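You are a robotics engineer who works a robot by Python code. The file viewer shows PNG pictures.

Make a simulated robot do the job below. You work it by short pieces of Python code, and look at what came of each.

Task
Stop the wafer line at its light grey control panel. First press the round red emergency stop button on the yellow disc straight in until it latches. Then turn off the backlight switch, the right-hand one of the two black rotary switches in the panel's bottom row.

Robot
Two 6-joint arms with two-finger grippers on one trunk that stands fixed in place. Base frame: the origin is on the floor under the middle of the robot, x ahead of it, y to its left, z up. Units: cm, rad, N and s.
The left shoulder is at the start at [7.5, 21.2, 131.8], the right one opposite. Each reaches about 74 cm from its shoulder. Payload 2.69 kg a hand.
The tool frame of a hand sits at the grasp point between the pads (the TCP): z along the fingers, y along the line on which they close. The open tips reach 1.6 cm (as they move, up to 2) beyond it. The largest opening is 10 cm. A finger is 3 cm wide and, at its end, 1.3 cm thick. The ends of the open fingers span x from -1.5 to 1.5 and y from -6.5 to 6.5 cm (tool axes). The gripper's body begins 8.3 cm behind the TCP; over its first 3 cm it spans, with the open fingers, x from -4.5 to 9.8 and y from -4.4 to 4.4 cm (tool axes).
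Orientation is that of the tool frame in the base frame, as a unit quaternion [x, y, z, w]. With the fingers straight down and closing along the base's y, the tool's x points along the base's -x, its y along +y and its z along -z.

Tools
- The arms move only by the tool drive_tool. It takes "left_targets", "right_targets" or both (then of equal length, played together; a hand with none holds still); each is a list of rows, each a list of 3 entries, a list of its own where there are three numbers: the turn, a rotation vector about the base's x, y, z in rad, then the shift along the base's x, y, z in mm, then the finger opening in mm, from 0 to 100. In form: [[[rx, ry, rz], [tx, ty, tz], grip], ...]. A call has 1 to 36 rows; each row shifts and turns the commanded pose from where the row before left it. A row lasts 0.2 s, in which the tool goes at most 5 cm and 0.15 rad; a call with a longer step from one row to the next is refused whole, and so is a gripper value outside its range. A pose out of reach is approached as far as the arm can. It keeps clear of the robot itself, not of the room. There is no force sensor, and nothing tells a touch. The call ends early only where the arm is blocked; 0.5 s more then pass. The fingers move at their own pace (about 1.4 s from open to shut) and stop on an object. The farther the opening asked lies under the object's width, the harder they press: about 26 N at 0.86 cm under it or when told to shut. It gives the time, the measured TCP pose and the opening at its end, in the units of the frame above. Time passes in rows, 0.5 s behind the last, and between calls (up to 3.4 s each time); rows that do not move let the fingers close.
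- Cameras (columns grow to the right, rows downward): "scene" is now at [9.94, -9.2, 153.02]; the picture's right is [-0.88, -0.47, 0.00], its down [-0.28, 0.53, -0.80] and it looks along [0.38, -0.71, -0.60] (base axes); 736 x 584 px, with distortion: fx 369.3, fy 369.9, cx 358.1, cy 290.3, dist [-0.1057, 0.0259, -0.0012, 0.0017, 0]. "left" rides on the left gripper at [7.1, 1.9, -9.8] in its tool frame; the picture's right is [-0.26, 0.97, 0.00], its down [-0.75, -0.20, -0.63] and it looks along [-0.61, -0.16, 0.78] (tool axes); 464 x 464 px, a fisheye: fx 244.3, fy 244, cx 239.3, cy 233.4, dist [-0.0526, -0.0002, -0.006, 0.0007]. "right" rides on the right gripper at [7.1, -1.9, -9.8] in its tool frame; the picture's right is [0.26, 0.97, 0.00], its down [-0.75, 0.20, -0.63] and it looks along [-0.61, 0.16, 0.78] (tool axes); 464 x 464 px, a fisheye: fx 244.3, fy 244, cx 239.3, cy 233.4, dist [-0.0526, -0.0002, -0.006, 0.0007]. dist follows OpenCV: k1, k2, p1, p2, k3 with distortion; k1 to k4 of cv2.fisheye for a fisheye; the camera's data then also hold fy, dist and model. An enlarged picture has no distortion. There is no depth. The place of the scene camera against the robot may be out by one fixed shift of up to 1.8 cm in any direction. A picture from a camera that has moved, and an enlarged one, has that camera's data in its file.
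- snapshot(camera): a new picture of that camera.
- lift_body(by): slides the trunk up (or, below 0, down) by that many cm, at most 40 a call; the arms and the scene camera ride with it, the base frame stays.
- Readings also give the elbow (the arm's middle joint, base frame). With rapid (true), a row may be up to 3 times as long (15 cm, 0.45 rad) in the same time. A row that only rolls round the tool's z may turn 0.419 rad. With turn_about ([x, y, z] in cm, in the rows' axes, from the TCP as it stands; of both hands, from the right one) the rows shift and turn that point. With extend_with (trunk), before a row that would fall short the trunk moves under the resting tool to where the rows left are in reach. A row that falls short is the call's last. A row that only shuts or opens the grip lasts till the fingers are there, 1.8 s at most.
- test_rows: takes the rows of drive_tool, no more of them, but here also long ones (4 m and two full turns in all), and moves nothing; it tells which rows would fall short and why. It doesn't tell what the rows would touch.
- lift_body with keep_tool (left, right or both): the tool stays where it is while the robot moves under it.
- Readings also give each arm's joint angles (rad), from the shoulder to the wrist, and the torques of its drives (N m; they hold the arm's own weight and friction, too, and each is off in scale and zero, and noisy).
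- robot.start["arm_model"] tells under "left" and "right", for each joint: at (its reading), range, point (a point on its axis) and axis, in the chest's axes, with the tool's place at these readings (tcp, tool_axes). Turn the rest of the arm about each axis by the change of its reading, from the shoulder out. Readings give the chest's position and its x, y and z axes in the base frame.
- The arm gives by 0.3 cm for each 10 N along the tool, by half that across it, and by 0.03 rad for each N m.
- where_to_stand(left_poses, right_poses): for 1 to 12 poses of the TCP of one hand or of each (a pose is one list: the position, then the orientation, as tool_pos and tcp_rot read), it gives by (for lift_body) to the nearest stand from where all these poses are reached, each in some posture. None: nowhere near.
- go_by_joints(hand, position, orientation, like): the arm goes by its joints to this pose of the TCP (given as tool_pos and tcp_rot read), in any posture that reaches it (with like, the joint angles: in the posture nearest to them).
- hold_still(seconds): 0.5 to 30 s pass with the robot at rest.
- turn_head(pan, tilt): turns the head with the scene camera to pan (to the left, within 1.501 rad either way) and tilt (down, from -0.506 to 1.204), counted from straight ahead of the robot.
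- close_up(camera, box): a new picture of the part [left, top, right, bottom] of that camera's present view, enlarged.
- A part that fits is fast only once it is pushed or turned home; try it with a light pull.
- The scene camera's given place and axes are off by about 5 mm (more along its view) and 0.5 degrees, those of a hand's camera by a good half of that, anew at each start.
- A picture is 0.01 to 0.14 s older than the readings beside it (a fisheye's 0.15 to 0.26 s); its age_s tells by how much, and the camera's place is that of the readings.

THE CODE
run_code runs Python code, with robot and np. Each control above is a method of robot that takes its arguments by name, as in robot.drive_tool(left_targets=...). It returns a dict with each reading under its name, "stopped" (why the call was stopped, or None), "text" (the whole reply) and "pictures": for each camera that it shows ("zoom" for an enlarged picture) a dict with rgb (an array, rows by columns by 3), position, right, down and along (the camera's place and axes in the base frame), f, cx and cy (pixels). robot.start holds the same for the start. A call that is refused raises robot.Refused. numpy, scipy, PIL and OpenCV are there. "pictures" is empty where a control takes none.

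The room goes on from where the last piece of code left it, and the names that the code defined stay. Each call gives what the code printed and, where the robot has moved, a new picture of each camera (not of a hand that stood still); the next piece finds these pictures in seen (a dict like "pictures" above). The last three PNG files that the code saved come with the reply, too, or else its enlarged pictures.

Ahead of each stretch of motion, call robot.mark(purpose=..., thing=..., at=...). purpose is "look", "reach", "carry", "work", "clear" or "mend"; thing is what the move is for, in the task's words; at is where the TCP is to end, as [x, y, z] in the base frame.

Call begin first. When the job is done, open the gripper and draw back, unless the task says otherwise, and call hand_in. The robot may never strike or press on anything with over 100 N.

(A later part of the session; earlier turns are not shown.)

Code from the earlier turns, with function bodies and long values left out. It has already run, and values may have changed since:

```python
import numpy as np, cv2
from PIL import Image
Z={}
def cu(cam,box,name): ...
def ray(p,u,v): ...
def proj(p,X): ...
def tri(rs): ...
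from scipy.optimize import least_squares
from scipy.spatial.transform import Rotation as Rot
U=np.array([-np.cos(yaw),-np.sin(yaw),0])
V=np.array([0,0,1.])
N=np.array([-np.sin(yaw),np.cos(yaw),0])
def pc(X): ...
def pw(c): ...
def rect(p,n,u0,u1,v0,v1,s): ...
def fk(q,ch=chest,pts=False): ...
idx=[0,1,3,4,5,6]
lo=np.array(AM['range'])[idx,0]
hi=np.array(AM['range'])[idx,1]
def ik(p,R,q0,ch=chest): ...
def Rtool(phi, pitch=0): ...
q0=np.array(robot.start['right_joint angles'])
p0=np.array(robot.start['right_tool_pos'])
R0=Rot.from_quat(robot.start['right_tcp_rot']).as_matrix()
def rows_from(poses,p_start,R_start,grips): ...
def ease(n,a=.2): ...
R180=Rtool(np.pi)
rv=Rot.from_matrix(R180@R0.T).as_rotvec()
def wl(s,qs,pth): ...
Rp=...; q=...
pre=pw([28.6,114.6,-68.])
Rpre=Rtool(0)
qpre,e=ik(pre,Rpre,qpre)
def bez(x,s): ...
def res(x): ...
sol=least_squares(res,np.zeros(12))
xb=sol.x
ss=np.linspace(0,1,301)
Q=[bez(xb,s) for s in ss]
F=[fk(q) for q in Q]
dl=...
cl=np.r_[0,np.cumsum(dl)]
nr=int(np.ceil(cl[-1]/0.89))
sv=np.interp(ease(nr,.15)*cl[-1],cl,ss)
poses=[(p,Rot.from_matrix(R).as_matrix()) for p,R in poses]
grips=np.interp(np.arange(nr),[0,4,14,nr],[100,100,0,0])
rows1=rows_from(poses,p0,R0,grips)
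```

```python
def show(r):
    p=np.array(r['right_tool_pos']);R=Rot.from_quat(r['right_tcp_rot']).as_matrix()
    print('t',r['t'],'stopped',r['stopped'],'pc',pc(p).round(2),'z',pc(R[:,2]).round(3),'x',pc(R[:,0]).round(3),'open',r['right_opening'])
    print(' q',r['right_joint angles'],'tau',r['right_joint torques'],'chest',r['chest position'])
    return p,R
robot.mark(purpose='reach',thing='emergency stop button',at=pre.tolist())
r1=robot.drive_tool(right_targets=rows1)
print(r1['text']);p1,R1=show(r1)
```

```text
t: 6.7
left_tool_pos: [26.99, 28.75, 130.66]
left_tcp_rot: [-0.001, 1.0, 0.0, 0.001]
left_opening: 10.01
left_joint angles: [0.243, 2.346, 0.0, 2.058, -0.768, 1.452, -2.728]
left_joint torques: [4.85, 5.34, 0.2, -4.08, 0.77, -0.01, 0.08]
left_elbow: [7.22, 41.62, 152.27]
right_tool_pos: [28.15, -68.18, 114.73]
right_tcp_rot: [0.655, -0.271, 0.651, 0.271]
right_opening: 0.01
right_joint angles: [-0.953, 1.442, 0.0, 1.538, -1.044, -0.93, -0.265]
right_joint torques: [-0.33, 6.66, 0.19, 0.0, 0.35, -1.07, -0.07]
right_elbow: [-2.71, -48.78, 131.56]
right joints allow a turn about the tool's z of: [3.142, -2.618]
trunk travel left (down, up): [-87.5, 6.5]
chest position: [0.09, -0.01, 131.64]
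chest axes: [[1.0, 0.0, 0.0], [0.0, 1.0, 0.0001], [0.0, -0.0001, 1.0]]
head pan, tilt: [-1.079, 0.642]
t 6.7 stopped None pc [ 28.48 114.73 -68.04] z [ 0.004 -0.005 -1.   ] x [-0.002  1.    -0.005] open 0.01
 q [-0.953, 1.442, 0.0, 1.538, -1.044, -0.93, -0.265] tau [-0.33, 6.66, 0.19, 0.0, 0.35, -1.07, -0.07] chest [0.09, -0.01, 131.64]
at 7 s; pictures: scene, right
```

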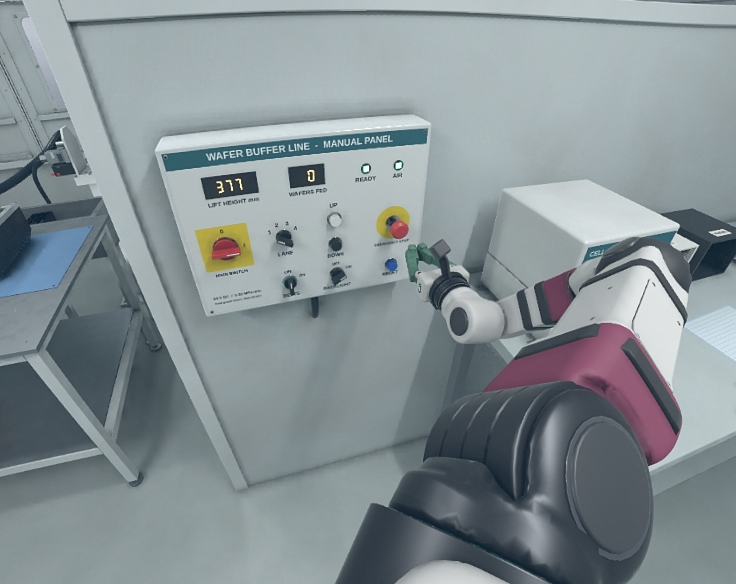

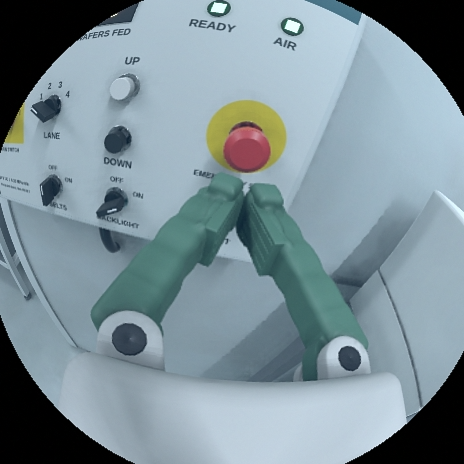

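```python
H1=seen['right'];S1=seen['scene']
print({a:b for a,b in H1.items() if a!='rgb'});print({a:b for a,b in S1.items() if a!='rgb'})
cu('right',[195,90,305,200],'h_es')
cu('right',[70,155,160,245],'h_bl')
cu('scene',[310,195,440,300],'s_a')
```

```text
{'position': array([ 22.55, -60.1 , 121.86]), 'right': array([-0.6812, -0.6846,  0.2596]), 'down': array([-0.5911,  0.305 , -0.7467]), 'along': array([ 0.432 , -0.6621, -0.6125]), 'f': 244.3, 'cx': 239.3, 'cy': 233.4, 'fy': 244.0, 'dist': array([-0.0526, -0.0002, -0.006 ,  0.0007]), 'model': 'fisheye', 'age_s': 0.227}
{'position': array([  9.92,  -9.22, 152.96]), 'right': array([-8.817e-01, -4.719e-01, -1.000e-04]), 'down': array([-0.2826,  0.5282, -0.8007]), 'along': array([ 0.3779, -0.7059, -0.5991]), 'f': 369.3, 'cx': 358.1, 'cy': 290.3, 'fy': 369.9, 'dist': array([-0.1057,  0.0259, -0.0012,  0.0017,  0.    ]), 'model': 'radial', 'age_s': 0.077}
h_es {'position': [22.55, -60.1, 121.86], 'right': [-0.6812, -0.6846, 0.2596], 'down': [-0.5911, 0.305, -0.7467], 'along': [0.432, -0.6621, -0.6125], 'f': 814.1, 'cx': 187.0, 'cy': 576.4, 'age_s': 0.227, 'rgb': (464, 464, 3)}
h_bl {'position': [22.55, -60.1, 121.86], 'right': [-0.6812, -0.6846, 0.2596], 'down': [-0.5911, 0.305, -0.7467], 'along': [0.432, -0.6621, -0.6125], 'f': 801.4, 'cx': 735.1, 'cy': 378.6, 'age_s': 0.227, 'rgb': (464, 464, 3)}
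s_a {'position': [9.92, -9.22, 152.96], 'right': [-0.8817, -0.4719, -0.0001], 'down': [-0.2826, 0.5282, -0.8007], 'along': [0.3779, -0.7059, -0.5991], 'f': 2030.6, 'cx': 274.0, 'cy': 528.6, 'age_s': 0.077, 'rgb': (582, 736, 3)}
at 7 s; pictures: 018_zoom.png, 019_zoom.png, 020_zoom.png
```

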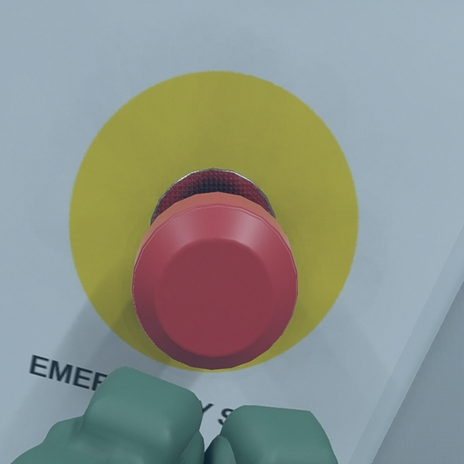

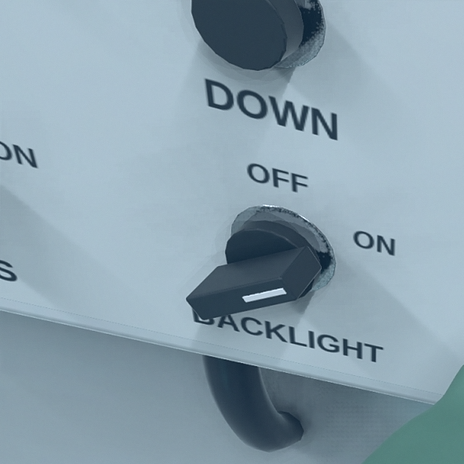

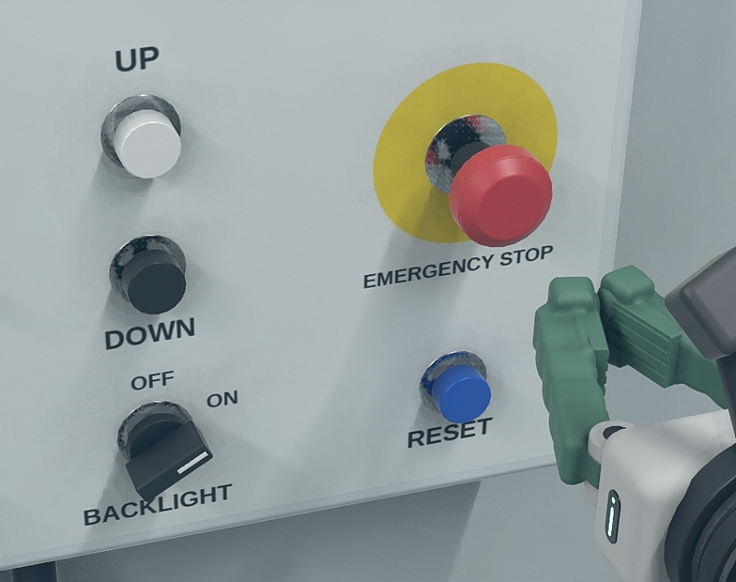

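```python
cu('scene',[150,110,440,330],'s_all');cu('right',[20,60,200,240],'h_left');cu('right',[150,0,340,190],'h_top')
n0=-83
ims=[rect(Z[k],n0,-18,40,94,140,10) for k in ('s_all','h_left','h_top')]+[rect(H1,n0,-18,40,94,140,10)]
Image.fromarray(np.vstack([np.hstack(ims[:2]),np.hstack(ims[2:])])).save('rect.png')
```

```text
s_all {'position': [9.92, -9.22, 152.96], 'right': [-0.8817, -0.4719, -0.0001], 'down': [-0.2826, 0.5282, -0.8007], 'along': [0.3779, -0.7059, -0.5991], 'f': 891.0, 'cx': 533.3, 'cy': 471.2, 'age_s': 0.077, 'rgb': (582, 736, 3)}
h_left {'position': [22.55, -60.1, 121.86], 'right': [-0.6812, -0.6846, 0.2596], 'down': [-0.5911, 0.305, -0.7467], 'along': [0.432, -0.6621, -0.6125], 'f': 212.2, 'cx': 455.0, 'cy': 455.0, 'age_s': 0.227, 'rgb': (464, 464, 3)}
h_top {'position': [22.55, -60.1, 121.86], 'right': [-0.6812, -0.6846, 0.2596], 'down': [-0.5911, 0.305, -0.7467], 'along': [0.432, -0.6621, -0.6125], 'f': 162.5, 'cx': 115.4, 'cy': 348.2, 'age_s': 0.227, 'rgb': (464, 464, 3)}
at 7 s; pictures: rect.png
```

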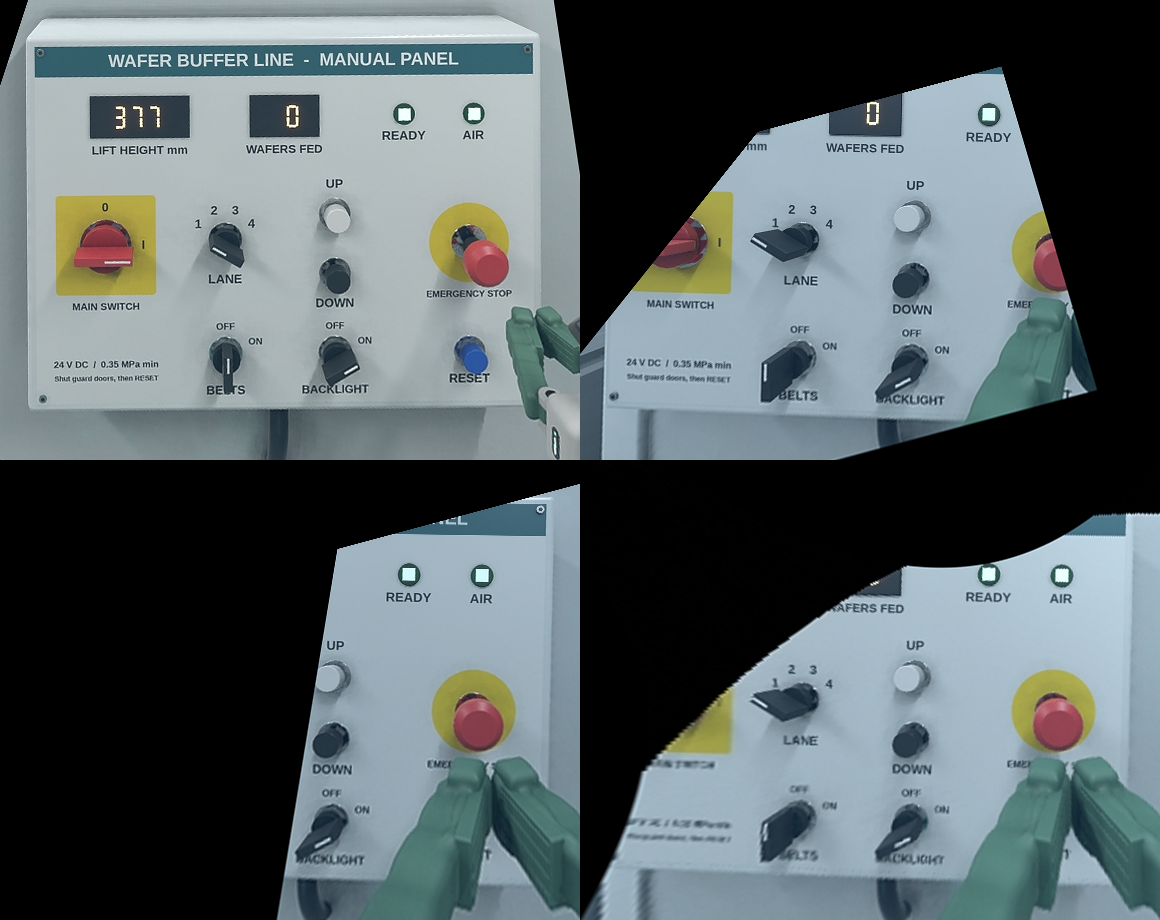

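```python
SC=20
def g(im): 
    a=cv2.cvtColor(im,cv2.COLOR_RGB2GRAY).astype(np.float32);return a
ref=rect(Z['s_all'],n0,-18,40,94,140,SC)
feats={'READY':(404,135,24,8),'AIR':(473,135,14,8),'UP':(334,184,12,7),'DOWN':(335,303,22,6),'OFFb':(335,326,12,6),'ONb':(365,340,10,6),'OFFa':(226,326,12,6),'ONa':(255,341,10,6),
'LANE':(225,279,20,7),'3':(235,210,7,7),'4':(251,224,6,7),'MAIN':(106,306,36,7),'WF':(284,149,40,7),'24V':(106,372,54,14),'LH':(140,150,50,7),'sBL':(43,399,7,7),'sTR':(528,49,6,6),'sBR':(529,395,7,7),'EME':(439,294,14,6),'LIGHT':(352,389,18,6)}
def match(p,name,rng_=22,thr=.72):
    x,y,w,h=[int(a*SC/10) for a in feats[name]]
    im=p['_r'];T=g(ref)[y-h:y+h+1,x-w:x+w+1];m=int(rng_*SC/10)
    x0,y0=max(0,x-w-m),max(0,y-h-m)
    W=g(im)[y0:y+h+m+1,x0:x+w+m+1]
    c=cv2.matchTemplate(W,T,cv2.TM_CCOEFF_NORMED);c=np.nan_to_num(c);j,i=np.unravel_index(c.argmax(),c.shape)
    if c.max()<thr or j in(0,c.shape[0]-1) or i in(0,c.shape[1]-1): return None
    di=.5*(c[j,i-1]-c[j,i+1])/(c[j,i-1]-2*c[j,i]+c[j,i+1]);dj=.5*(c[j-1,i]-c[j+1,i])/(c[j-1,i]-2*c[j,i]+c[j+1,i])
    return np.array([-18+(x0+i+di+w)/SC,140-(y0+j+dj+h)/SC]),c.max()
obs=[]  # (mount, picture, feature, ray in base)
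def add(mount,p,name,uv):
    X=uv[0]*U+uv[1]*V+n0*N;d=X-p['position'];obs.append((mount,p,name,d/np.linalg.norm(d)))
for k,f in feats.items(): add('scene',Z['s_all'],k,(-18+f[0]/10,140-f[1]/10))
for key,mount in [('h_left','right'),('h_top','right'),('h_bl','right'),('r2','right'),('r1','right'),('l2','left'),('l1','left')]:
    p=Z[key];p['_r']=rect(p,n0,-18,40,94,140,SC);out=[]
    for k in feats:
        m=match(p,k)
        if m is not None:
            add(mount,p,k,m[0]);out.append((k,(m[0]-[-18+feats[k][0]/10,140-feats[k][1]/10]).round(2).tolist(),round(float(m[1]),2)))
    print(key,out)
```

```text
h_left [('READY', [0.47, -0.18], 0.77), ('UP', [0.09, -0.19], 0.96), ('DOWN', [-0.25, -0.66], 0.85), ('OFFb', [-0.33, -0.77], 0.84), ('ONb', [-0.28, -0.96], 0.89), ('OFFa', [-0.57, -0.31], 0.85), ('ONa', [-0.58, -0.49], 0.86), ('LANE', [-0.42, -0.19], 0.88), ('3', [-0.2, 0.03], 0.95), ('4', [-0.21, -0.06], 0.96), ('MAIN', [-0.56, 0.21], 0.78), ('sBL', [-0.91, 0.26], 0.87), ('EME', [0.15, -1.04], 0.79), ('LIGHT', [-0.47, -1.13], 0.79)]
h_top [('READY', [0.47, -0.18], 0.78), ('AIR', [0.78, -0.38], 0.89), ('UP', [0.1, -0.2], 0.97), ('DOWN', [-0.25, -0.66], 0.81), ('OFFb', [-0.32, -0.77], 0.75), ('ONb', [-0.28, -0.96], 0.79), ('sTR', [1.31, -1.98], 0.91)]
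h_bl [('DOWN', [-0.22, -0.69], 0.81), ('OFFb', [-0.3, -0.8], 0.88), ('ONb', [-0.24, -0.99], 0.92), ('LIGHT', [-0.44, -1.15], 0.83)]
r2 [('UP', [0.05, -1.03], 0.95), ('DOWN', [0.02, -1.39], 0.87), ('OFFb', [0.01, -1.47], 0.91), ('ONb', [0.1, -1.54], 0.95), ('OFFa', [-0.3, -1.39], 0.94), ('ONa', [-0.22, -1.46], 0.92), ('LANE', [-0.28, -1.25], 0.93), ('3', [-0.23, -1.04], 0.96), ('4', [-0.19, -1.1], 0.98), ('WF', [-0.1, -0.89], 0.75), ('EME', [0.32, -1.44], 0.85), ('LIGHT', [0.04, -1.69], 0.84)]
r1 [('DOWN', [0.04, -1.4], 0.85), ('OFFb', [0.02, -1.46], 0.74), ('ONb', [0.12, -1.53], 0.84), ('EME', [0.34, -1.44], 0.84), ('LIGHT', [0.06, -1.7], 0.73)]
l2 [('UP', [0.21, -0.76], 0.95), ('DOWN', [0.06, -0.93], 0.9), ('OFFb', [0.04, -0.98], 0.85), ('ONb', [0.07, -1.03], 0.87), ('OFFa', [-0.13, -0.83], 0.84), ('ONa', [-0.1, -0.89], 0.88), ('LANE', [-0.07, -0.77], 0.89), ('3', [0.03, -0.68], 0.89), ('4', [0.04, -0.71], 0.91), ('MAIN', [-0.25, -0.64], 0.75), ('WF', [0.17, -0.65], 0.79), ('LH', [-0.02, -0.46], 0.83), ('EME', [0.24, -1.06], 0.89), ('LIGHT', [-0.02, -1.1], 0.88)]
l1 [('4', [0.08, -0.73], 0.72), ('sBL', [-0.35, -0.72], 0.91)]
at 7 s; pictures: none, as the robot has not moved
```

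```python
obs=[o for o in obs if not(o[2]=='sTR' and o[0]!='scene')]
def Cm(p): return np.column_stack([p['right'],p['down'],p['along']])
def poskey(p): return tuple(np.round(p['position'],1))
def bundle(obs,extra):
    names=sorted({o[2] for o in obs if sum(q[2]==o[2] for q in obs)>1});ex=sorted({o[2] for o in extra})
    ob=[o for o in obs if o[2] in names]+extra
    mounts=['scene','right','left'];pk=sorted({poskey(o[1]) for o in ob})
    def unpack(x):
        pl=x[:3];M={m:x[3+6*i:9+6*i] for i,m in enumerate(mounts)};k=21
        PK={m:x[k+6*i:k+6+6*i] for i,m in enumerate(pk)};k+=6*len(pk)
        Rp=Rot.from_rotvec(V*pl[0]+U*pl[1]).as_matrix();O=pw([20,112,pl[2]])
        Fp={n:np.r_[x[k+2*i:k+2+2*i],0] for i,n in enumerate(names)};k+=2*len(names)
        Fp.update({n:x[k+3*i:k+3+3*i] for i,n in enumerate(ex)})
        return pl,M,PK,{n:O+Rp@pw(c) for n,c in Fp.items()},Fp,Rp,O
    def f(x):
        pl,M,PK,W,Fp,Rp,O=unpack(x);r=[]
        for m,p,n,d in ob:
            C=Cm(p);e=M[m]+PK[poskey(p)];o=p['position']+C@e[3:];dd=Rot.from_rotvec(C@e[:3]).apply(d)
            w=W[n]-o;L=np.linalg.norm(w);r+=list(np.cross(w/L,dd)/np.hypot(.0006,.03/L))
        r+=list(M['scene'][:3]/.006)+list(M['scene'][3:]/.9)
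        for m in ('right','left'): r+=list(M[m][:3]/.004)+list(M[m][3:]/.25)
        for k in pk: r+=list(PK[k][:3]/.0015)+list(PK[k][3:]/.05)
        r.append(pl[1]/.002)
        return np.array(r)
    x0=np.r_[0,0,-83,np.zeros(18+6*len(pk)),np.array([[-38+feats[n][0]/10,28-feats[n][1]/10] for n in names]).ravel(),np.tile([0,0,2.],len(ex))]
    s=least_squares(f,x0,loss='soft_l1',f_scale=2,x_scale='jac')
    return unpack(s.x),s
def ex(m,key,n,u,v): return (m,Z[key],n,ray(Z[key],u,v)[1])
extra=[ex('scene','s_a','es',508,200),ex('right','h_es','es',212,298),
       ex('scene','s_a','markR',209,450),ex('right','h_bl','markR',286,292),ex('left','l2','markR',211,182),ex('right','r2','markR',273,142),
       ex('scene','s_a','markL',178,471),ex('right','h_bl','markL',244,299),ex('left','l2','markL',232,180),ex('right','r2','markL',293,150)]
(pl,M,PK,W,Fp,Rp,O),s=bundle(obs,extra)
print('plane',np.degrees(pl[:2]),pl[2],'rms',np.sqrt(np.mean(s.fun**2)))
for m in M: print(m,np.degrees(M[m][:3]).round(2),M[m][3:].round(2))
for m in PK: print(m,np.degrees(PK[m][:3]).round(2),PK[m][3:].round(2))
for n in ('es','markR','markL','OFFb','ONb','DOWN','UP'): print(n,Fp[n].round(2),pc(W[n]).round(2))
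```

```text
plane [-0.33367237 -0.01396719] -81.9289755004725 rms 0.793369133235262
scene [-0.39 -0.01  0.51] [-0.    0.45 -0.57]
right [-0.17  0.3  -0.37] [-0.41 -0.19 -0.11]
left [ 0.08 -0.13 -0.02] [-0.07  0.   -0.02]
(np.float64(9.9), np.float64(-9.2), np.float64(153.0)) [-0.02 -0.    0.03] [-0.  0. -0.]
(np.float64(18.5), np.float64(-30.0), np.float64(144.4)) [-0.11  0.    0.19] [-0.   -0.01 -0.01]
(np.float64(19.8), np.float64(30.7), np.float64(140.6)) [ 0.01 -0.02 -0.  ] [-0.  0. -0.]
(np.float64(22.6), np.float64(-60.1), np.float64(121.9)) [ 0.08  0.03 -0.96] [-0.01 -0.    0.01]
es [8.68 3.21 4.33] [ 28.66 115.21 -77.55]
markR [-3.36 -6.96  2.99] [ 16.62 105.04 -78.96]
markL [-4.59 -7.61  3.02] [ 15.39 104.39 -78.93]
OFFb [-4.75 -5.05  0.  ] [ 15.25 106.95 -81.96]
ONb [-1.77 -6.48  0.  ] [ 18.23 105.52 -81.94]
DOWN [-4.73 -2.73  0.  ] [ 15.27 109.27 -81.96]
UP [-4.73  9.19  0.  ] [ 15.27 121.19 -81.96]
at 7 s; pictures: none, as the robot has not moved
```

```python
cu('right',[85,300,175,390],'pivL');cu('right',[305,315,395,405],'pivR');cu('right',[200,160,295,255],'tips')
for nm,X in [('tcp',[0,0,0]),('tip',[0,0,2]),('tiptop',[1.5,0,2])]:
    print(nm,proj(Z['tips'],p1+R1@np.array(X)).round(1))
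print((Cm(H1).T@R1).round(3),R1.T@(H1['position']-p1))
```

```text
pivL {'position': [22.55, -60.1, 121.86], 'right': [-0.6812, -0.6846, 0.2596], 'down': [-0.5911, 0.305, -0.7467], 'along': [0.432, -0.6621, -0.6125], 'f': 657.2, 'cx': 645.4, 'cy': -190.5, 'age_s': 0.227, 'rgb': (464, 464, 3)}
pivR {'position': [22.55, -60.1, 121.86], 'right': [-0.6812, -0.6846, 0.2596], 'down': [-0.5911, 0.305, -0.7467], 'along': [0.432, -0.6621, -0.6125], 'f': 568.2, 'cx': -153.6, 'cy': -205.1, 'age_s': 0.227, 'rgb': (464, 464, 3)}
tips {'position': [22.55, -60.1, 121.86], 'right': [-0.6812, -0.6846, 0.2596], 'down': [-0.5911, 0.305, -0.7467], 'along': [0.432, -0.6621, -0.6125], 'f': 1130.9, 'cx': 190.7, 'cy': 360.7, 'age_s': 0.227, 'rgb': (464, 464, 3)}
tcp [178.2 318.7]
tip [180.  219.5]
tiptop [213.4 109.8]
[[ 0.258  0.966  0.002]
 [-0.75   0.202 -0.629]
 [-0.609  0.16   0.777]] [ 7.08310039 -1.72510221 -9.7127242 ]
at 7 s; pictures: 024_zoom.png, 025_zoom.png, 026_zoom.png
```

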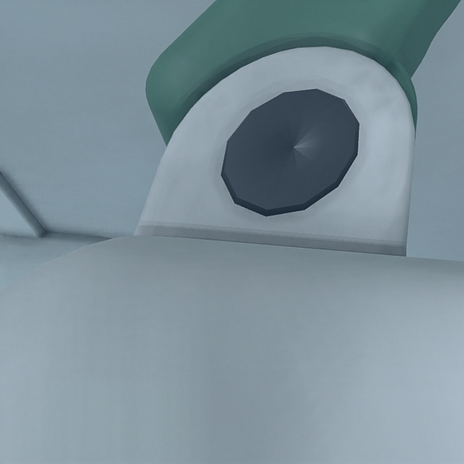

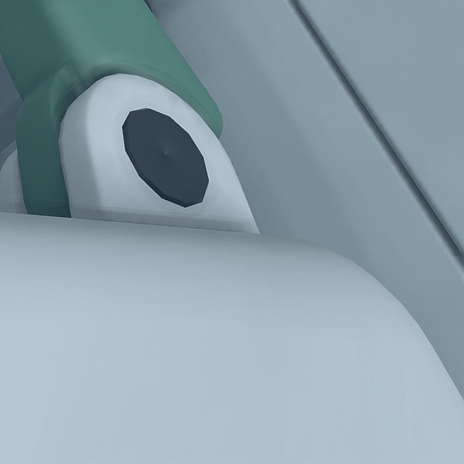

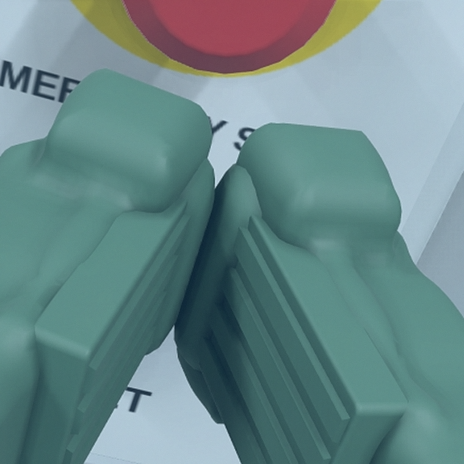

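```python
def tr(key,u,v,R=R1): return R.T@ray(Z[key],u,v)[1]
a,b=tr('pivL',296,147),tr('pivR',168,154)
n_=np.cross(a,b);n_/=np.linalg.norm(n_);print('pivots',a.round(3),b.round(3),'y tilt deg',np.degrees(n_[1]))
e1,e2=tr('pivL',140,236),tr('pivR',260,234)
n_=np.cross(e1,e2);n_/=np.linalg.norm(n_);print('edge y tilt deg',np.degrees(n_[1]))
c0=R1.T@(H1['position']-p1)
for d in (a,b): print((c0+d*(1.6-c0[0])/d[0]).round(2))
for uv in [(216,192),(200,230),(175,330)]:
    d=tr('tips',*uv);print(uv,[(c0+d*(z-c0[2])/d[2]).round(2) for z in (0.5,1.5)])
import inspect
def bundle2(obs,extra,srot,spose):
    src=inspect.cleandoc('')
    names=sorted({o[2] for o in obs if sum(q[2]==o[2] for q in obs)>1});exn=sorted({o[2] for o in extra})
    ob=[o for o in obs if o[2] in names]+extra
    mounts=['scene','right','left'];pk=sorted({poskey(o[1]) for o in ob})
    def unpack(x):
        pl=x[:3];M={m:x[3+6*i:9+6*i] for i,m in enumerate(mounts)};k=21
        PK={m:x[k+6*i:k+6+6*i] for i,m in enumerate(pk)};k+=6*len(pk)
        Rp=Rot.from_rotvec(V*pl[0]+U*pl[1]).as_matrix();O=pw([20,112,pl[2]])
        Fp={n:np.r_[x[k+2*i:k+2+2*i],0] for i,n in enumerate(names)};k+=2*len(names)
        Fp.update({n:x[k+3*i:k+3+3*i] for i,n in enumerate(exn)})
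        return pl,M,PK,{n:O+Rp@pw(c) for n,c in Fp.items()},Fp,Rp,O
    def f(x):
        pl,M,PK,W,Fp,Rp,O=unpack(x);r=[]
        for m,p,n,d in ob:
            C=Cm(p);e=M[m]+PK[poskey(p)];o=p['position']+C@e[3:];dd=Rot.from_rotvec(C@e[:3]).apply(d)
            w=W[n]-o;L=np.linalg.norm(w);r+=list(np.cross(w/L,dd)/np.hypot(.0006,.03/L))
        r+=list(M['scene'][:3]/.006)+list(M['scene'][3:]/.9)
        for m in ('right','left'): r+=list(M[m][:3]/srot)+list(M[m][3:]/.25)
        for k in pk: r+=list(PK[k][:3]/spose)+list(PK[k][3:]/.07)
        r.append(pl[1]/.002)
        # rows of labels are level
        for a_,b_ in [('READY','AIR'),('OFFa','OFFb'),('ONa','ONb')]:
            if a_ in Fp and b_ in Fp: r.append((Fp[a_][1]-Fp[b_][1])/.04)
        for a_,b_ in [('UP','DOWN'),('UP','OFFb')]: r.append((Fp[a_][0]-Fp[b_][0])/.06)
        return np.array(r)
    x0=np.r_[0,0,-82,np.zeros(18+6*len(pk)),np.array([[-38+feats[n][0]/10,28-feats[n][1]/10] for n in names]).ravel(),np.tile([0,0,2.],len(exn))]
    s=least_squares(f,x0,x_scale='jac')
    pl,M,PK,W,Fp,Rp,O=out=unpack(s.x)
    print('plane',np.degrees(pl[:2]).round(2),pl[2].round(2),'cost',round(s.cost,1))
    for m in M: print(' ',m,np.degrees(M[m][:3]).round(2),M[m][3:].round(2))
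    for m in PK: print(' ',np.array(m),np.degrees(PK[m][:3]).round(2),PK[m][3:].round(2))
    for n in exn+['OFFb','ONb']: print(' ',n,Fp[n].round(2),pc(W[n]).round(2))
    return out
B=bundle2(obs,extra,.005,.003)
B=bundle2(obs,extra,.02,.001)
```

```text
pivots [-0.91  -0.201  0.364] [-0.715  0.636  0.29 ] y tilt deg 0.2838700743926592
edge y tilt deg 0.34291824484367744
[ 1.6  -2.94 -7.52]
[ 1.6   3.16 -7.49]
(216, 192) [array([1.32, 0.06, 0.5 ]), array([0.76, 0.23, 1.5 ])]
(200, 230) [array([0.83, 0.02, 0.5 ]), array([0.22, 0.19, 1.5 ])]
(175, 330) [array([-0.53,  0.09,  0.5 ]), array([-1.28,  0.27,  1.5 ])]
plane [-0.36  0.03] -81.94 cost 39.7
  scene [-0.27  0.02  0.43] [-0.02  0.45 -0.6 ]
  right [-0.12  0.24 -0.68] [-0.35 -0.22 -0.14]
  left [ 0.06 -0.16 -0.04] [-0.05  0.02 -0.  ]
  [  9.9  -9.2 153. ] [-0.07  0.    0.11] [-0.  0. -0.]
  [ 18.5 -30.  144.4] [-0.22 -0.03  0.43] [-0.   -0.01 -0.02]
  [ 19.8  30.7 140.6] [ 0.02 -0.06 -0.01] [-0.  0. -0.]
  [ 22.6 -60.1 121.9] [ 0.17  0.12 -0.67] [-0.02 -0.    0.01]
  es [8.72 3.31 4.29] [ 28.69 115.31 -77.59]
  markL [-4.56 -7.51  3.01] [ 15.42 104.48 -78.96]
  markR [-3.32 -6.85  2.98] [ 16.66 105.15 -78.98]
  OFFb [-4.72 -4.92  0.  ] [ 15.28 107.08 -81.97]
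  ONb [-1.73 -6.36  0.  ] [ 18.27 105.64 -81.95]
plane [-0.47  0.03] -81.91 cost 62.1
  scene [-0.33 -0.03  0.41] [-0.12  0.2  -0.39]
  right [-0.47  0.55 -1.24] [-0.55 -0.7  -0.4 ]
  left [ 0.04 -0.3  -0.23] [-0.18  0.02  0.13]
  [  9.9  -9.2 153. ] [-0.01 -0.    0.01] [-0.  0. -0.]
  [ 18.5 -30.  144.4] [-0.07 -0.01  0.16] [ 0.02 -0.04 -0.07]
  [ 19.8  30.7 140.6] [ 0. -0. -0.] [-0.01  0.    0.01]
  [ 22.6 -60.1 121.9] [ 0.07  0.01 -0.16] [-0.06 -0.02  0.04]
  es [8.43 3.69 4.35] [ 28.4  115.69 -77.49]
  markL [-4.72 -7.15  3.03] [ 15.26 104.85 -78.92]
  markR [-3.48 -6.48  3.01] [ 16.49 105.52 -78.93]
  OFFb [-4.89 -4.62  0.  ] [ 15.11 107.38 -81.96]
  ONb [-1.92 -6.04  0.  ] [ 18.08 105.96 -81.93]
at 7 s; pictures: none, as the robot has not moved
```

```python
o,d=ray(Z['h_es'],212,298);print('raw',pc(o+d*(-77.55-o@N)/(d@N)).round(2))
cmd_p,cmd_R=poses[-1]
print(pc(cmd_p))
# panel yaw correction is under half a degree; keep orientation
ns=[-68.6,-69.9,-71.5,-73.0,-74.1,-74.9,-75.4,-75.8,-76.15,-76.5,-76.8,-77.05,-77.05]
fr=[.1,.35,.65,.9,1,1,1,1,1,1,1,1,1]
c0_=pc(cmd_p);tu,tv=28.75,115.15
ps=[(pw([c0_[0]+(tu-c0_[0])*f,c0_[1]+(tv-c0_[1])*f,n]),cmd_R) for n,f in zip(ns,fr)]
rows=rows_from(ps,cmd_p,cmd_R,[0]*len(ps))
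robot.mark(purpose='work',thing='emergency stop button',at=ps[-1][0].tolist())
r2=robot.drive_tool(right_targets=rows);cmd_p,cmd_R=ps[-1]
p2,R2=show(r2)
cu('scene',[310,195,440,300],'s_b');cu('scene',[150,110,440,330],'s_all2');cu('right',[150,60,340,250],'h_b')
```

```text
raw [ 29.14 115.1  -77.55]
[ 28.6 114.6 -68. ]
t 9.5 stopped stopped in row 12 (right hand): the arm was blocked; the commanded pose is now the measured one pc [ 28.81 115.35 -76.24] z [ 0.002 -0.001 -1.   ] x [-0.002  1.    -0.001] open 0.01
 q [-0.531, 1.34, 0.0, 1.143, -1.274, -0.541, -0.206] tau [2.03, 11.51, 0.0, -0.16, 0.61, -0.83, 0.01] chest [-0.14, 0.09, 131.66]
s_b {'position': [9.76, -9.08, 152.98], 'right': [-0.8818, -0.4717, -0.0006], 'down': [-0.2816, 0.5275, -0.8016], 'along': [0.3784, -0.7066, -0.5979], 'f': 2030.6, 'cx': 274.0, 'cy': 528.6, 'age_s': 0.085, 'rgb': (582, 736, 3)}
s_all2 {'position': [9.76, -9.08, 152.98], 'right': [-0.8818, -0.4717, -0.0006], 'down': [-0.2816, 0.5275, -0.8016], 'along': [0.3784, -0.7066, -0.5979], 'f': 891.0, 'cx': 533.3, 'cy': 471.2, 'age_s': 0.085, 'rgb': (582, 736, 3)}
h_b {'position': [28.07, -65.88, 122.58], 'right': [-0.6834, -0.682, 0.2607], 'down': [-0.589, 0.304, -0.7488], 'along': [0.4314, -0.6652, -0.6094], 'f': 429.6, 'cx': 215.1, 'cy': 430.5, 'age_s': 0.235, 'rgb': (464, 464, 3)}
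at 9 s; pictures: scene, right, 028_zoom.png, 029_zoom.png, 030_zoom.png
```

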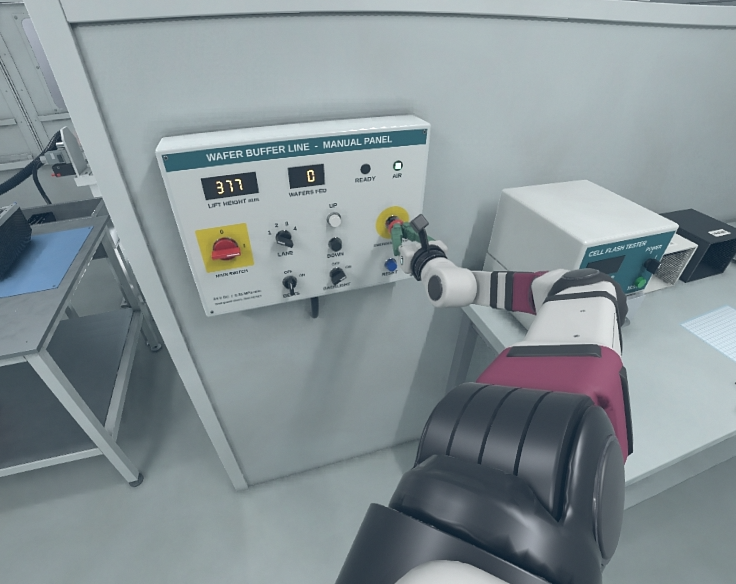

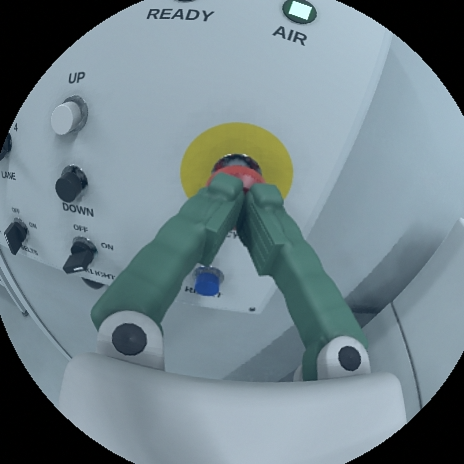

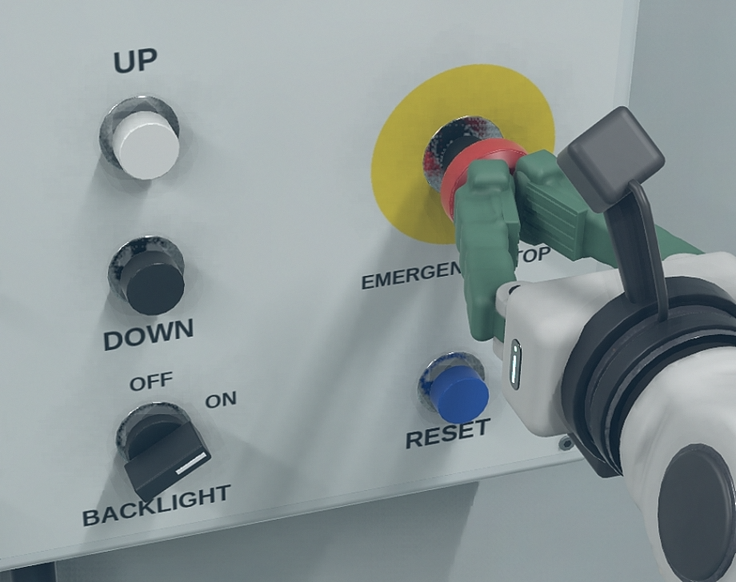

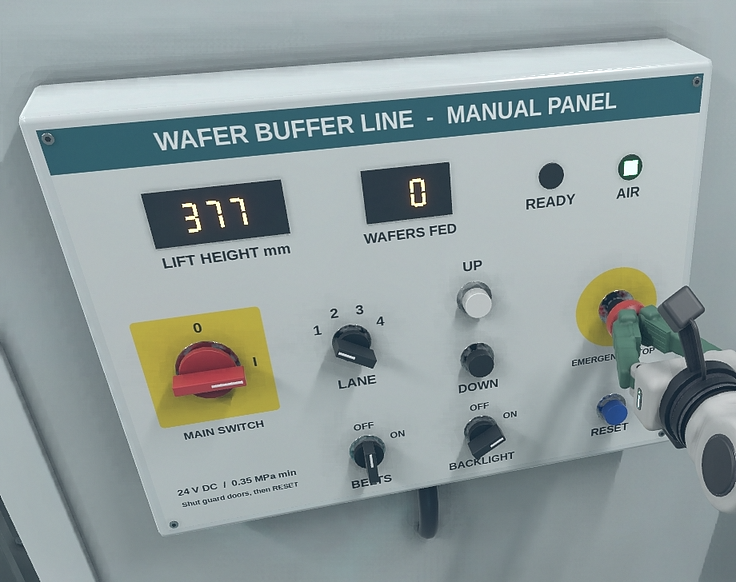

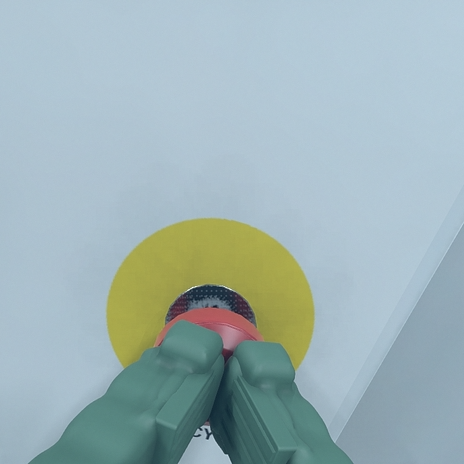

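```python
H2=seen['right']
cu('scene',[372,200,422,245],'s_es2');cu('right',[50,215,130,295],'h_bl2');cu('scene',[318,255,362,292],'s_bl2')
# force estimate from torque change (rough)
def jac(q):
    J=[];T0=fk(q)[0]
    for i in idx:
        qq=np.array(q,float);qq[i]+=1e-4;J.append((fk(qq)[0]-T0)/1e-4/100)
    return np.array(J)
print((jac(r2['right_joint angles'])@(-N)).round(3),(np.array(r2['right_joint torques'])-r1['right_joint torques'])[idx])
```

```text
s_es2 {'position': [9.76, -9.08, 152.98], 'right': [-0.8818, -0.4717, -0.0006], 'down': [-0.2816, 0.5275, -0.8016], 'along': [0.3784, -0.7066, -0.5979], 'f': 4717.7, 'cx': -132.2, 'cy': 1161.2, 'age_s': 0.085, 'rgb': (582, 736, 3)}
h_bl2 {'position': [28.07, -65.88, 122.58], 'right': [-0.6834, -0.682, 0.2607], 'down': [-0.589, 0.304, -0.7488], 'along': [0.4314, -0.6652, -0.6094], 'f': 782.3, 'cx': 844.8, 'cy': 133.6, 'age_s': 0.235, 'rgb': (464, 464, 3)}
s_bl2 {'position': [9.76, -9.08, 152.98], 'right': [-0.8818, -0.4717, -0.0006], 'down': [-0.2816, 0.5275, -0.8016], 'along': [0.3784, -0.7066, -0.5979], 'f': 5132.4, 'cx': 620.7, 'cy': 524.1, 'age_s': 0.085, 'rgb': (582, 736, 3)}
[ 0.18   0.171 -0.058  0.029 -0.001  0.   ] [ 2.36  4.85 -0.16  0.26  0.24  0.08]
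at 9 s; pictures: 032_zoom.png, 033_zoom.png, 034_zoom.png
```

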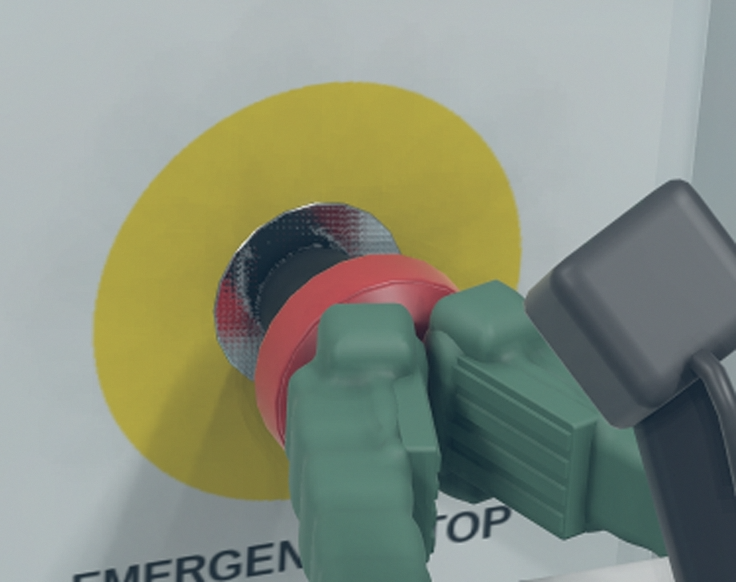

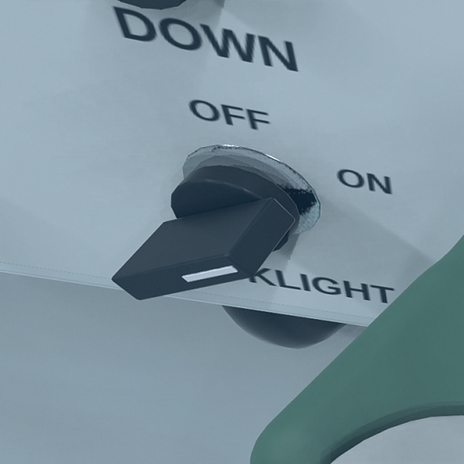

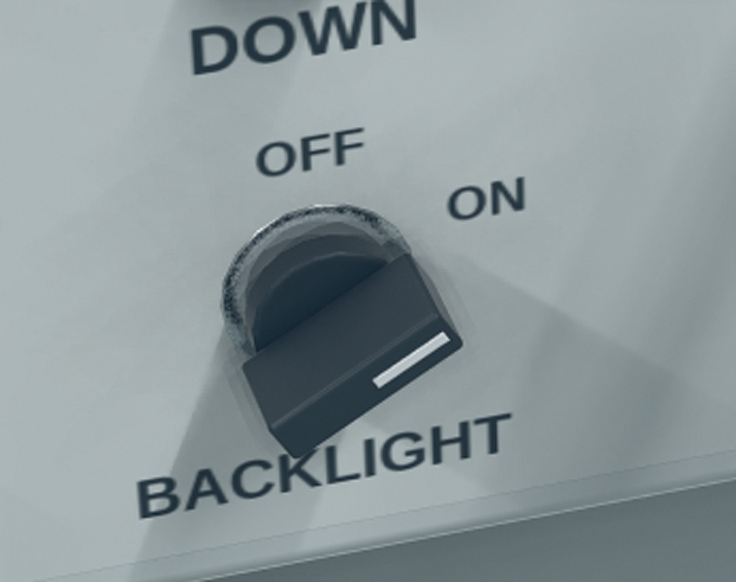

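```python
for key,mount in [('h_bl2','right'),('s_all2','scene')]:
    p=Z[key];p['_r']=rect(p,n0,-18,40,94,140,SC);out=[]
    for k in feats:
        if key=='h_bl2' and k not in('DOWN','OFFb','ONb'): continue
        m=match(p,k,thr=.6 if key=='h_bl2' else .85)
        if m is not None and k!='sTR':
            add(mount,p,k,m[0]);out.append((k,(m[0]-[-18+feats[k][0]/10,140-feats[k][1]/10]).round(2).tolist(),round(float(m[1]),2)))
    print(key,out)
extra+=[ex('right','h_bl2','markR',235,269),ex('right','h_bl2','markL',185,278),ex('scene','s_bl2','markR',447,336),ex('scene','s_bl2','markL',376,384)]
extra+=[ex('scene','s_bl2','cUL',271,429),ex('right','h_bl2','cUL',112,279),ex('scene','s_bl2','cLL',294,461),ex('right','h_bl2','cLL',138,300),
        ex('scene','s_bl2','cLR',464,345),ex('right','h_bl2','cLR',254,278),ex('scene','s_bl2','cUR',440,314),ex('right','h_bl2','cUR',229,255),
        ex('scene','s_bl2','bUL',242,364),ex('right','h_bl2','bUL',163,222),ex('scene','s_bl2','bUR',410,253),ex('right','h_bl2','bUR',272,197)]
B=bundle2(obs,extra,.005,.003)
Wd=B[3];cen=np.mean([Wd[k] for k in('cUL','cLL','cLR','cUR')],0);dd=pc(Wd['cUR']+Wd['cLR']-Wd['cUL']-Wd['cLL'])/2
print('centre',pc(cen).round(2),'angle',np.degrees(np.arctan2(dd[0],dd[1])),'len',np.linalg.norm(dd))
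# path: straight back, then across with the roll
cs=pc(p2);goal=np.array([15.35,104.45,-74.0])
nn=16;sv=ease(nn,.3)
ctrl=[cs,cs+[0,0,7.5],goal+[0,0,3.0],goal]
ps=[]
for s in sv:
    c=(1-s)**3*ctrl[0]+3*(1-s)**2*s*ctrl[1]+3*(1-s)*s*s*ctrl[2]+s**3*ctrl[3]
    f=np.clip((s-.08)/.87,0,1);f=.5*f+.5*(3*f*f-2*f**3)
    ps.append((pw(c),Rtool(np.radians(60*f))));print(c.round(1),round(60*f))
gr=np.interp(sv,[0,.25,.7,1],[0,0,32,32])
rows=rows_from(ps,p2,R2,gr);print(max(np.linalg.norm(r[0]) for r in rows))
print(robot.test_rows(right_targets=rows)['text'])
```

```text
h_bl2 [('DOWN', [-1.02, -1.45], 0.62), ('OFFb', [-1.07, -1.63], 0.79), ('ONb', [-0.84, -1.77], 0.85)]
s_all2 [('READY', [0.0, -0.01], 0.99), ('AIR', [-0.0, -0.01], 0.99), ('UP', [0.0, -0.01], 0.99), ('DOWN', [0.0, -0.01], 0.97), ('OFFb', [0.01, -0.01], 0.91), ('ONb', [0.0, -0.01], 0.96), ('OFFa', [0.0, -0.0], 0.94), ('ONa', [0.0, -0.0], 0.96), ('LANE', [0.0, -0.01], 0.97), ('3', [0.0, -0.01], 0.98), ('4', [0.0, -0.01], 0.97), ('MAIN', [0.0, -0.01], 0.97), ('WF', [0.0, -0.01], 0.98), ('24V', [0.0, -0.0], 0.95), ('LH', [0.0, -0.01], 0.99), ('sBL', [0.0, -0.0], 0.99), ('EME', [-0.0, -0.01], 0.91), ('LIGHT', [0.0, -0.0], 0.94)]
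plane [-0.25 -0.  ] -81.83 cost 45.8
  scene [-0.3  -0.05  0.38] [ 0.08  0.48 -0.58]
  right [-0.07  0.3  -0.69] [-0.33 -0.24 -0.15]
  left [ 0.09 -0.16 -0.06] [-0.1   0.01  0.02]
  [  9.8  -9.1 153. ] [-0.03 -0.01  0.02] [ 0.01  0.   -0.01]
  [  9.9  -9.2 153. ] [-0.05 -0.01  0.08] [-0.01  0.    0.  ]
  [ 18.5 -30.  144.4] [-0.22 -0.02  0.4 ] [-0.   -0.01 -0.02]
  [ 19.8  30.7 140.6] [ 0.03 -0.06 -0.02] [-0.01  0.    0.  ]
  [ 22.6 -60.1 121.9] [ 0.13 -0.02 -0.74] [-0.08  0.03 -0.03]
  [ 28.1 -65.9 122.6] [0.07 0.15 0.09] [ 0.05 -0.04  0.03]
  bUL [-6.38 -8.04  1.11] [ 13.62 103.96 -80.74]
  bUR [-3.5  -6.31  1.13] [ 16.5  105.69 -80.72]
  cLL [-5.99 -8.82  2.96] [ 14.   103.18 -78.9 ]
  cLR [-3.06 -7.11  2.97] [ 16.92 104.89 -78.87]
  cUL [-6.35 -8.07  2.98] [ 13.64 103.93 -78.87]
  cUR [-3.47 -6.37  2.98] [ 16.52 105.63 -78.86]
  es [8.63 3.32 4.29] [ 28.61 115.32 -77.5 ]
  markL [-4.61 -7.49  3.02] [ 15.38 104.51 -78.83]
  markR [-3.38 -6.8   3.02] [ 16.61 105.2  -78.83]
  OFFb [-4.78 -4.91  0.  ] [ 15.22 107.09 -81.85]
  ONb [-1.8  -6.34  0.  ] [ 18.2  105.66 -81.84]
centre [ 15.27 104.41 -78.88] angle 59.610935495347924 len 3.3685319560069065
[ 28.8 115.3 -75.9] 0
[ 28.7 115.3 -75.2] 0
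[ 28.4 115.  -74.1] 1
[ 27.6 114.4 -73.1] 5
[ 26.5 113.5 -72.2] 10
[ 25.2 112.4 -71.6] 15
[ 23.7 111.2 -71.3] 22
[ 22.1 109.9 -71.2] 29
[ 20.5 108.6 -71.3] 36
[ 19.  107.4 -71.6] 42
[ 17.6 106.3 -72. ] 48
[ 16.5 105.4 -72.5] 54
[ 15.8 104.8 -73.1] 58
[ 15.4 104.5 -73.6] 60
[ 15.4 104.5 -73.9] 60
[ 15.4 104.4 -74. ] 60
0.11980361504277008
every row is in reach
at 9 s; pictures: scene
```

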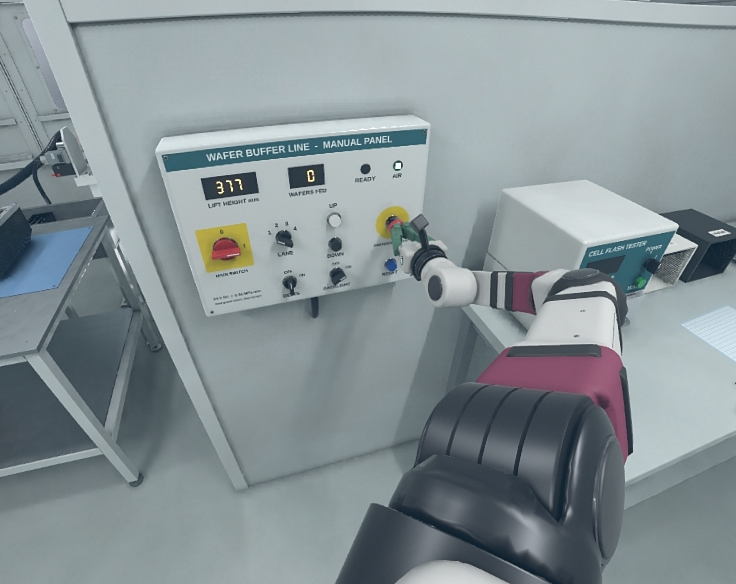

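```python
robot.mark(purpose='reach',thing='backlight switch',at=ps[-1][0].tolist())
r3=robot.drive_tool(right_targets=rows);cmd_p,cmd_R=ps[-1]
p3,R3=show(r3)
cu('scene',[310,195,440,300],'s_c');cu('scene',[372,200,422,245],'s_es3');cu('right',[175,105,315,245],'h_c')
```

```text
t 12.9 stopped None pc [ 15.34 104.3  -74.08] z [-0.002 -0.003 -1.   ] x [ 0.866  0.499 -0.003] open 3.14
 q [-0.15, 0.81, 0.0, 1.147, -1.426, -0.574, 0.33] tau [4.64, 8.79, 0.2, 3.36, 0.13, -0.78, -0.06] chest [0.02, 0.0, 131.71]
s_c {'position': [9.92, -9.21, 152.96], 'right': [-0.8816, -0.4719, -0.0001], 'down': [-0.2827, 0.5282, -0.8007], 'along': [0.3779, -0.7059, -0.5991], 'f': 2030.6, 'cx': 274.0, 'cy': 528.6, 'age_s': 0.065, 'rgb': (582, 736, 3)}
s_es3 {'position': [9.92, -9.21, 152.96], 'right': [-0.8816, -0.4719, -0.0001], 'down': [-0.2827, 0.5282, -0.8007], 'along': [0.3779, -0.7059, -0.5991], 'f': 4717.7, 'cx': -132.2, 'cy': 1161.2, 'age_s': 0.065, 'rgb': (582, 736, 3)}
h_c {'position': [31.13, -60.01, 109.53], 'right': [-0.4981, -0.5005, -0.7081], 'down': [-0.0602, 0.8346, -0.5475], 'along': [0.8651, -0.2301, -0.4458], 'f': 691.5, 'cx': 211.3, 'cy': 429.1, 'age_s': 0.248, 'rgb': (464, 464, 3)}
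at 13 s; pictures: scene, right, 038_zoom.png, 039_zoom.png, 040_zoom.png
```

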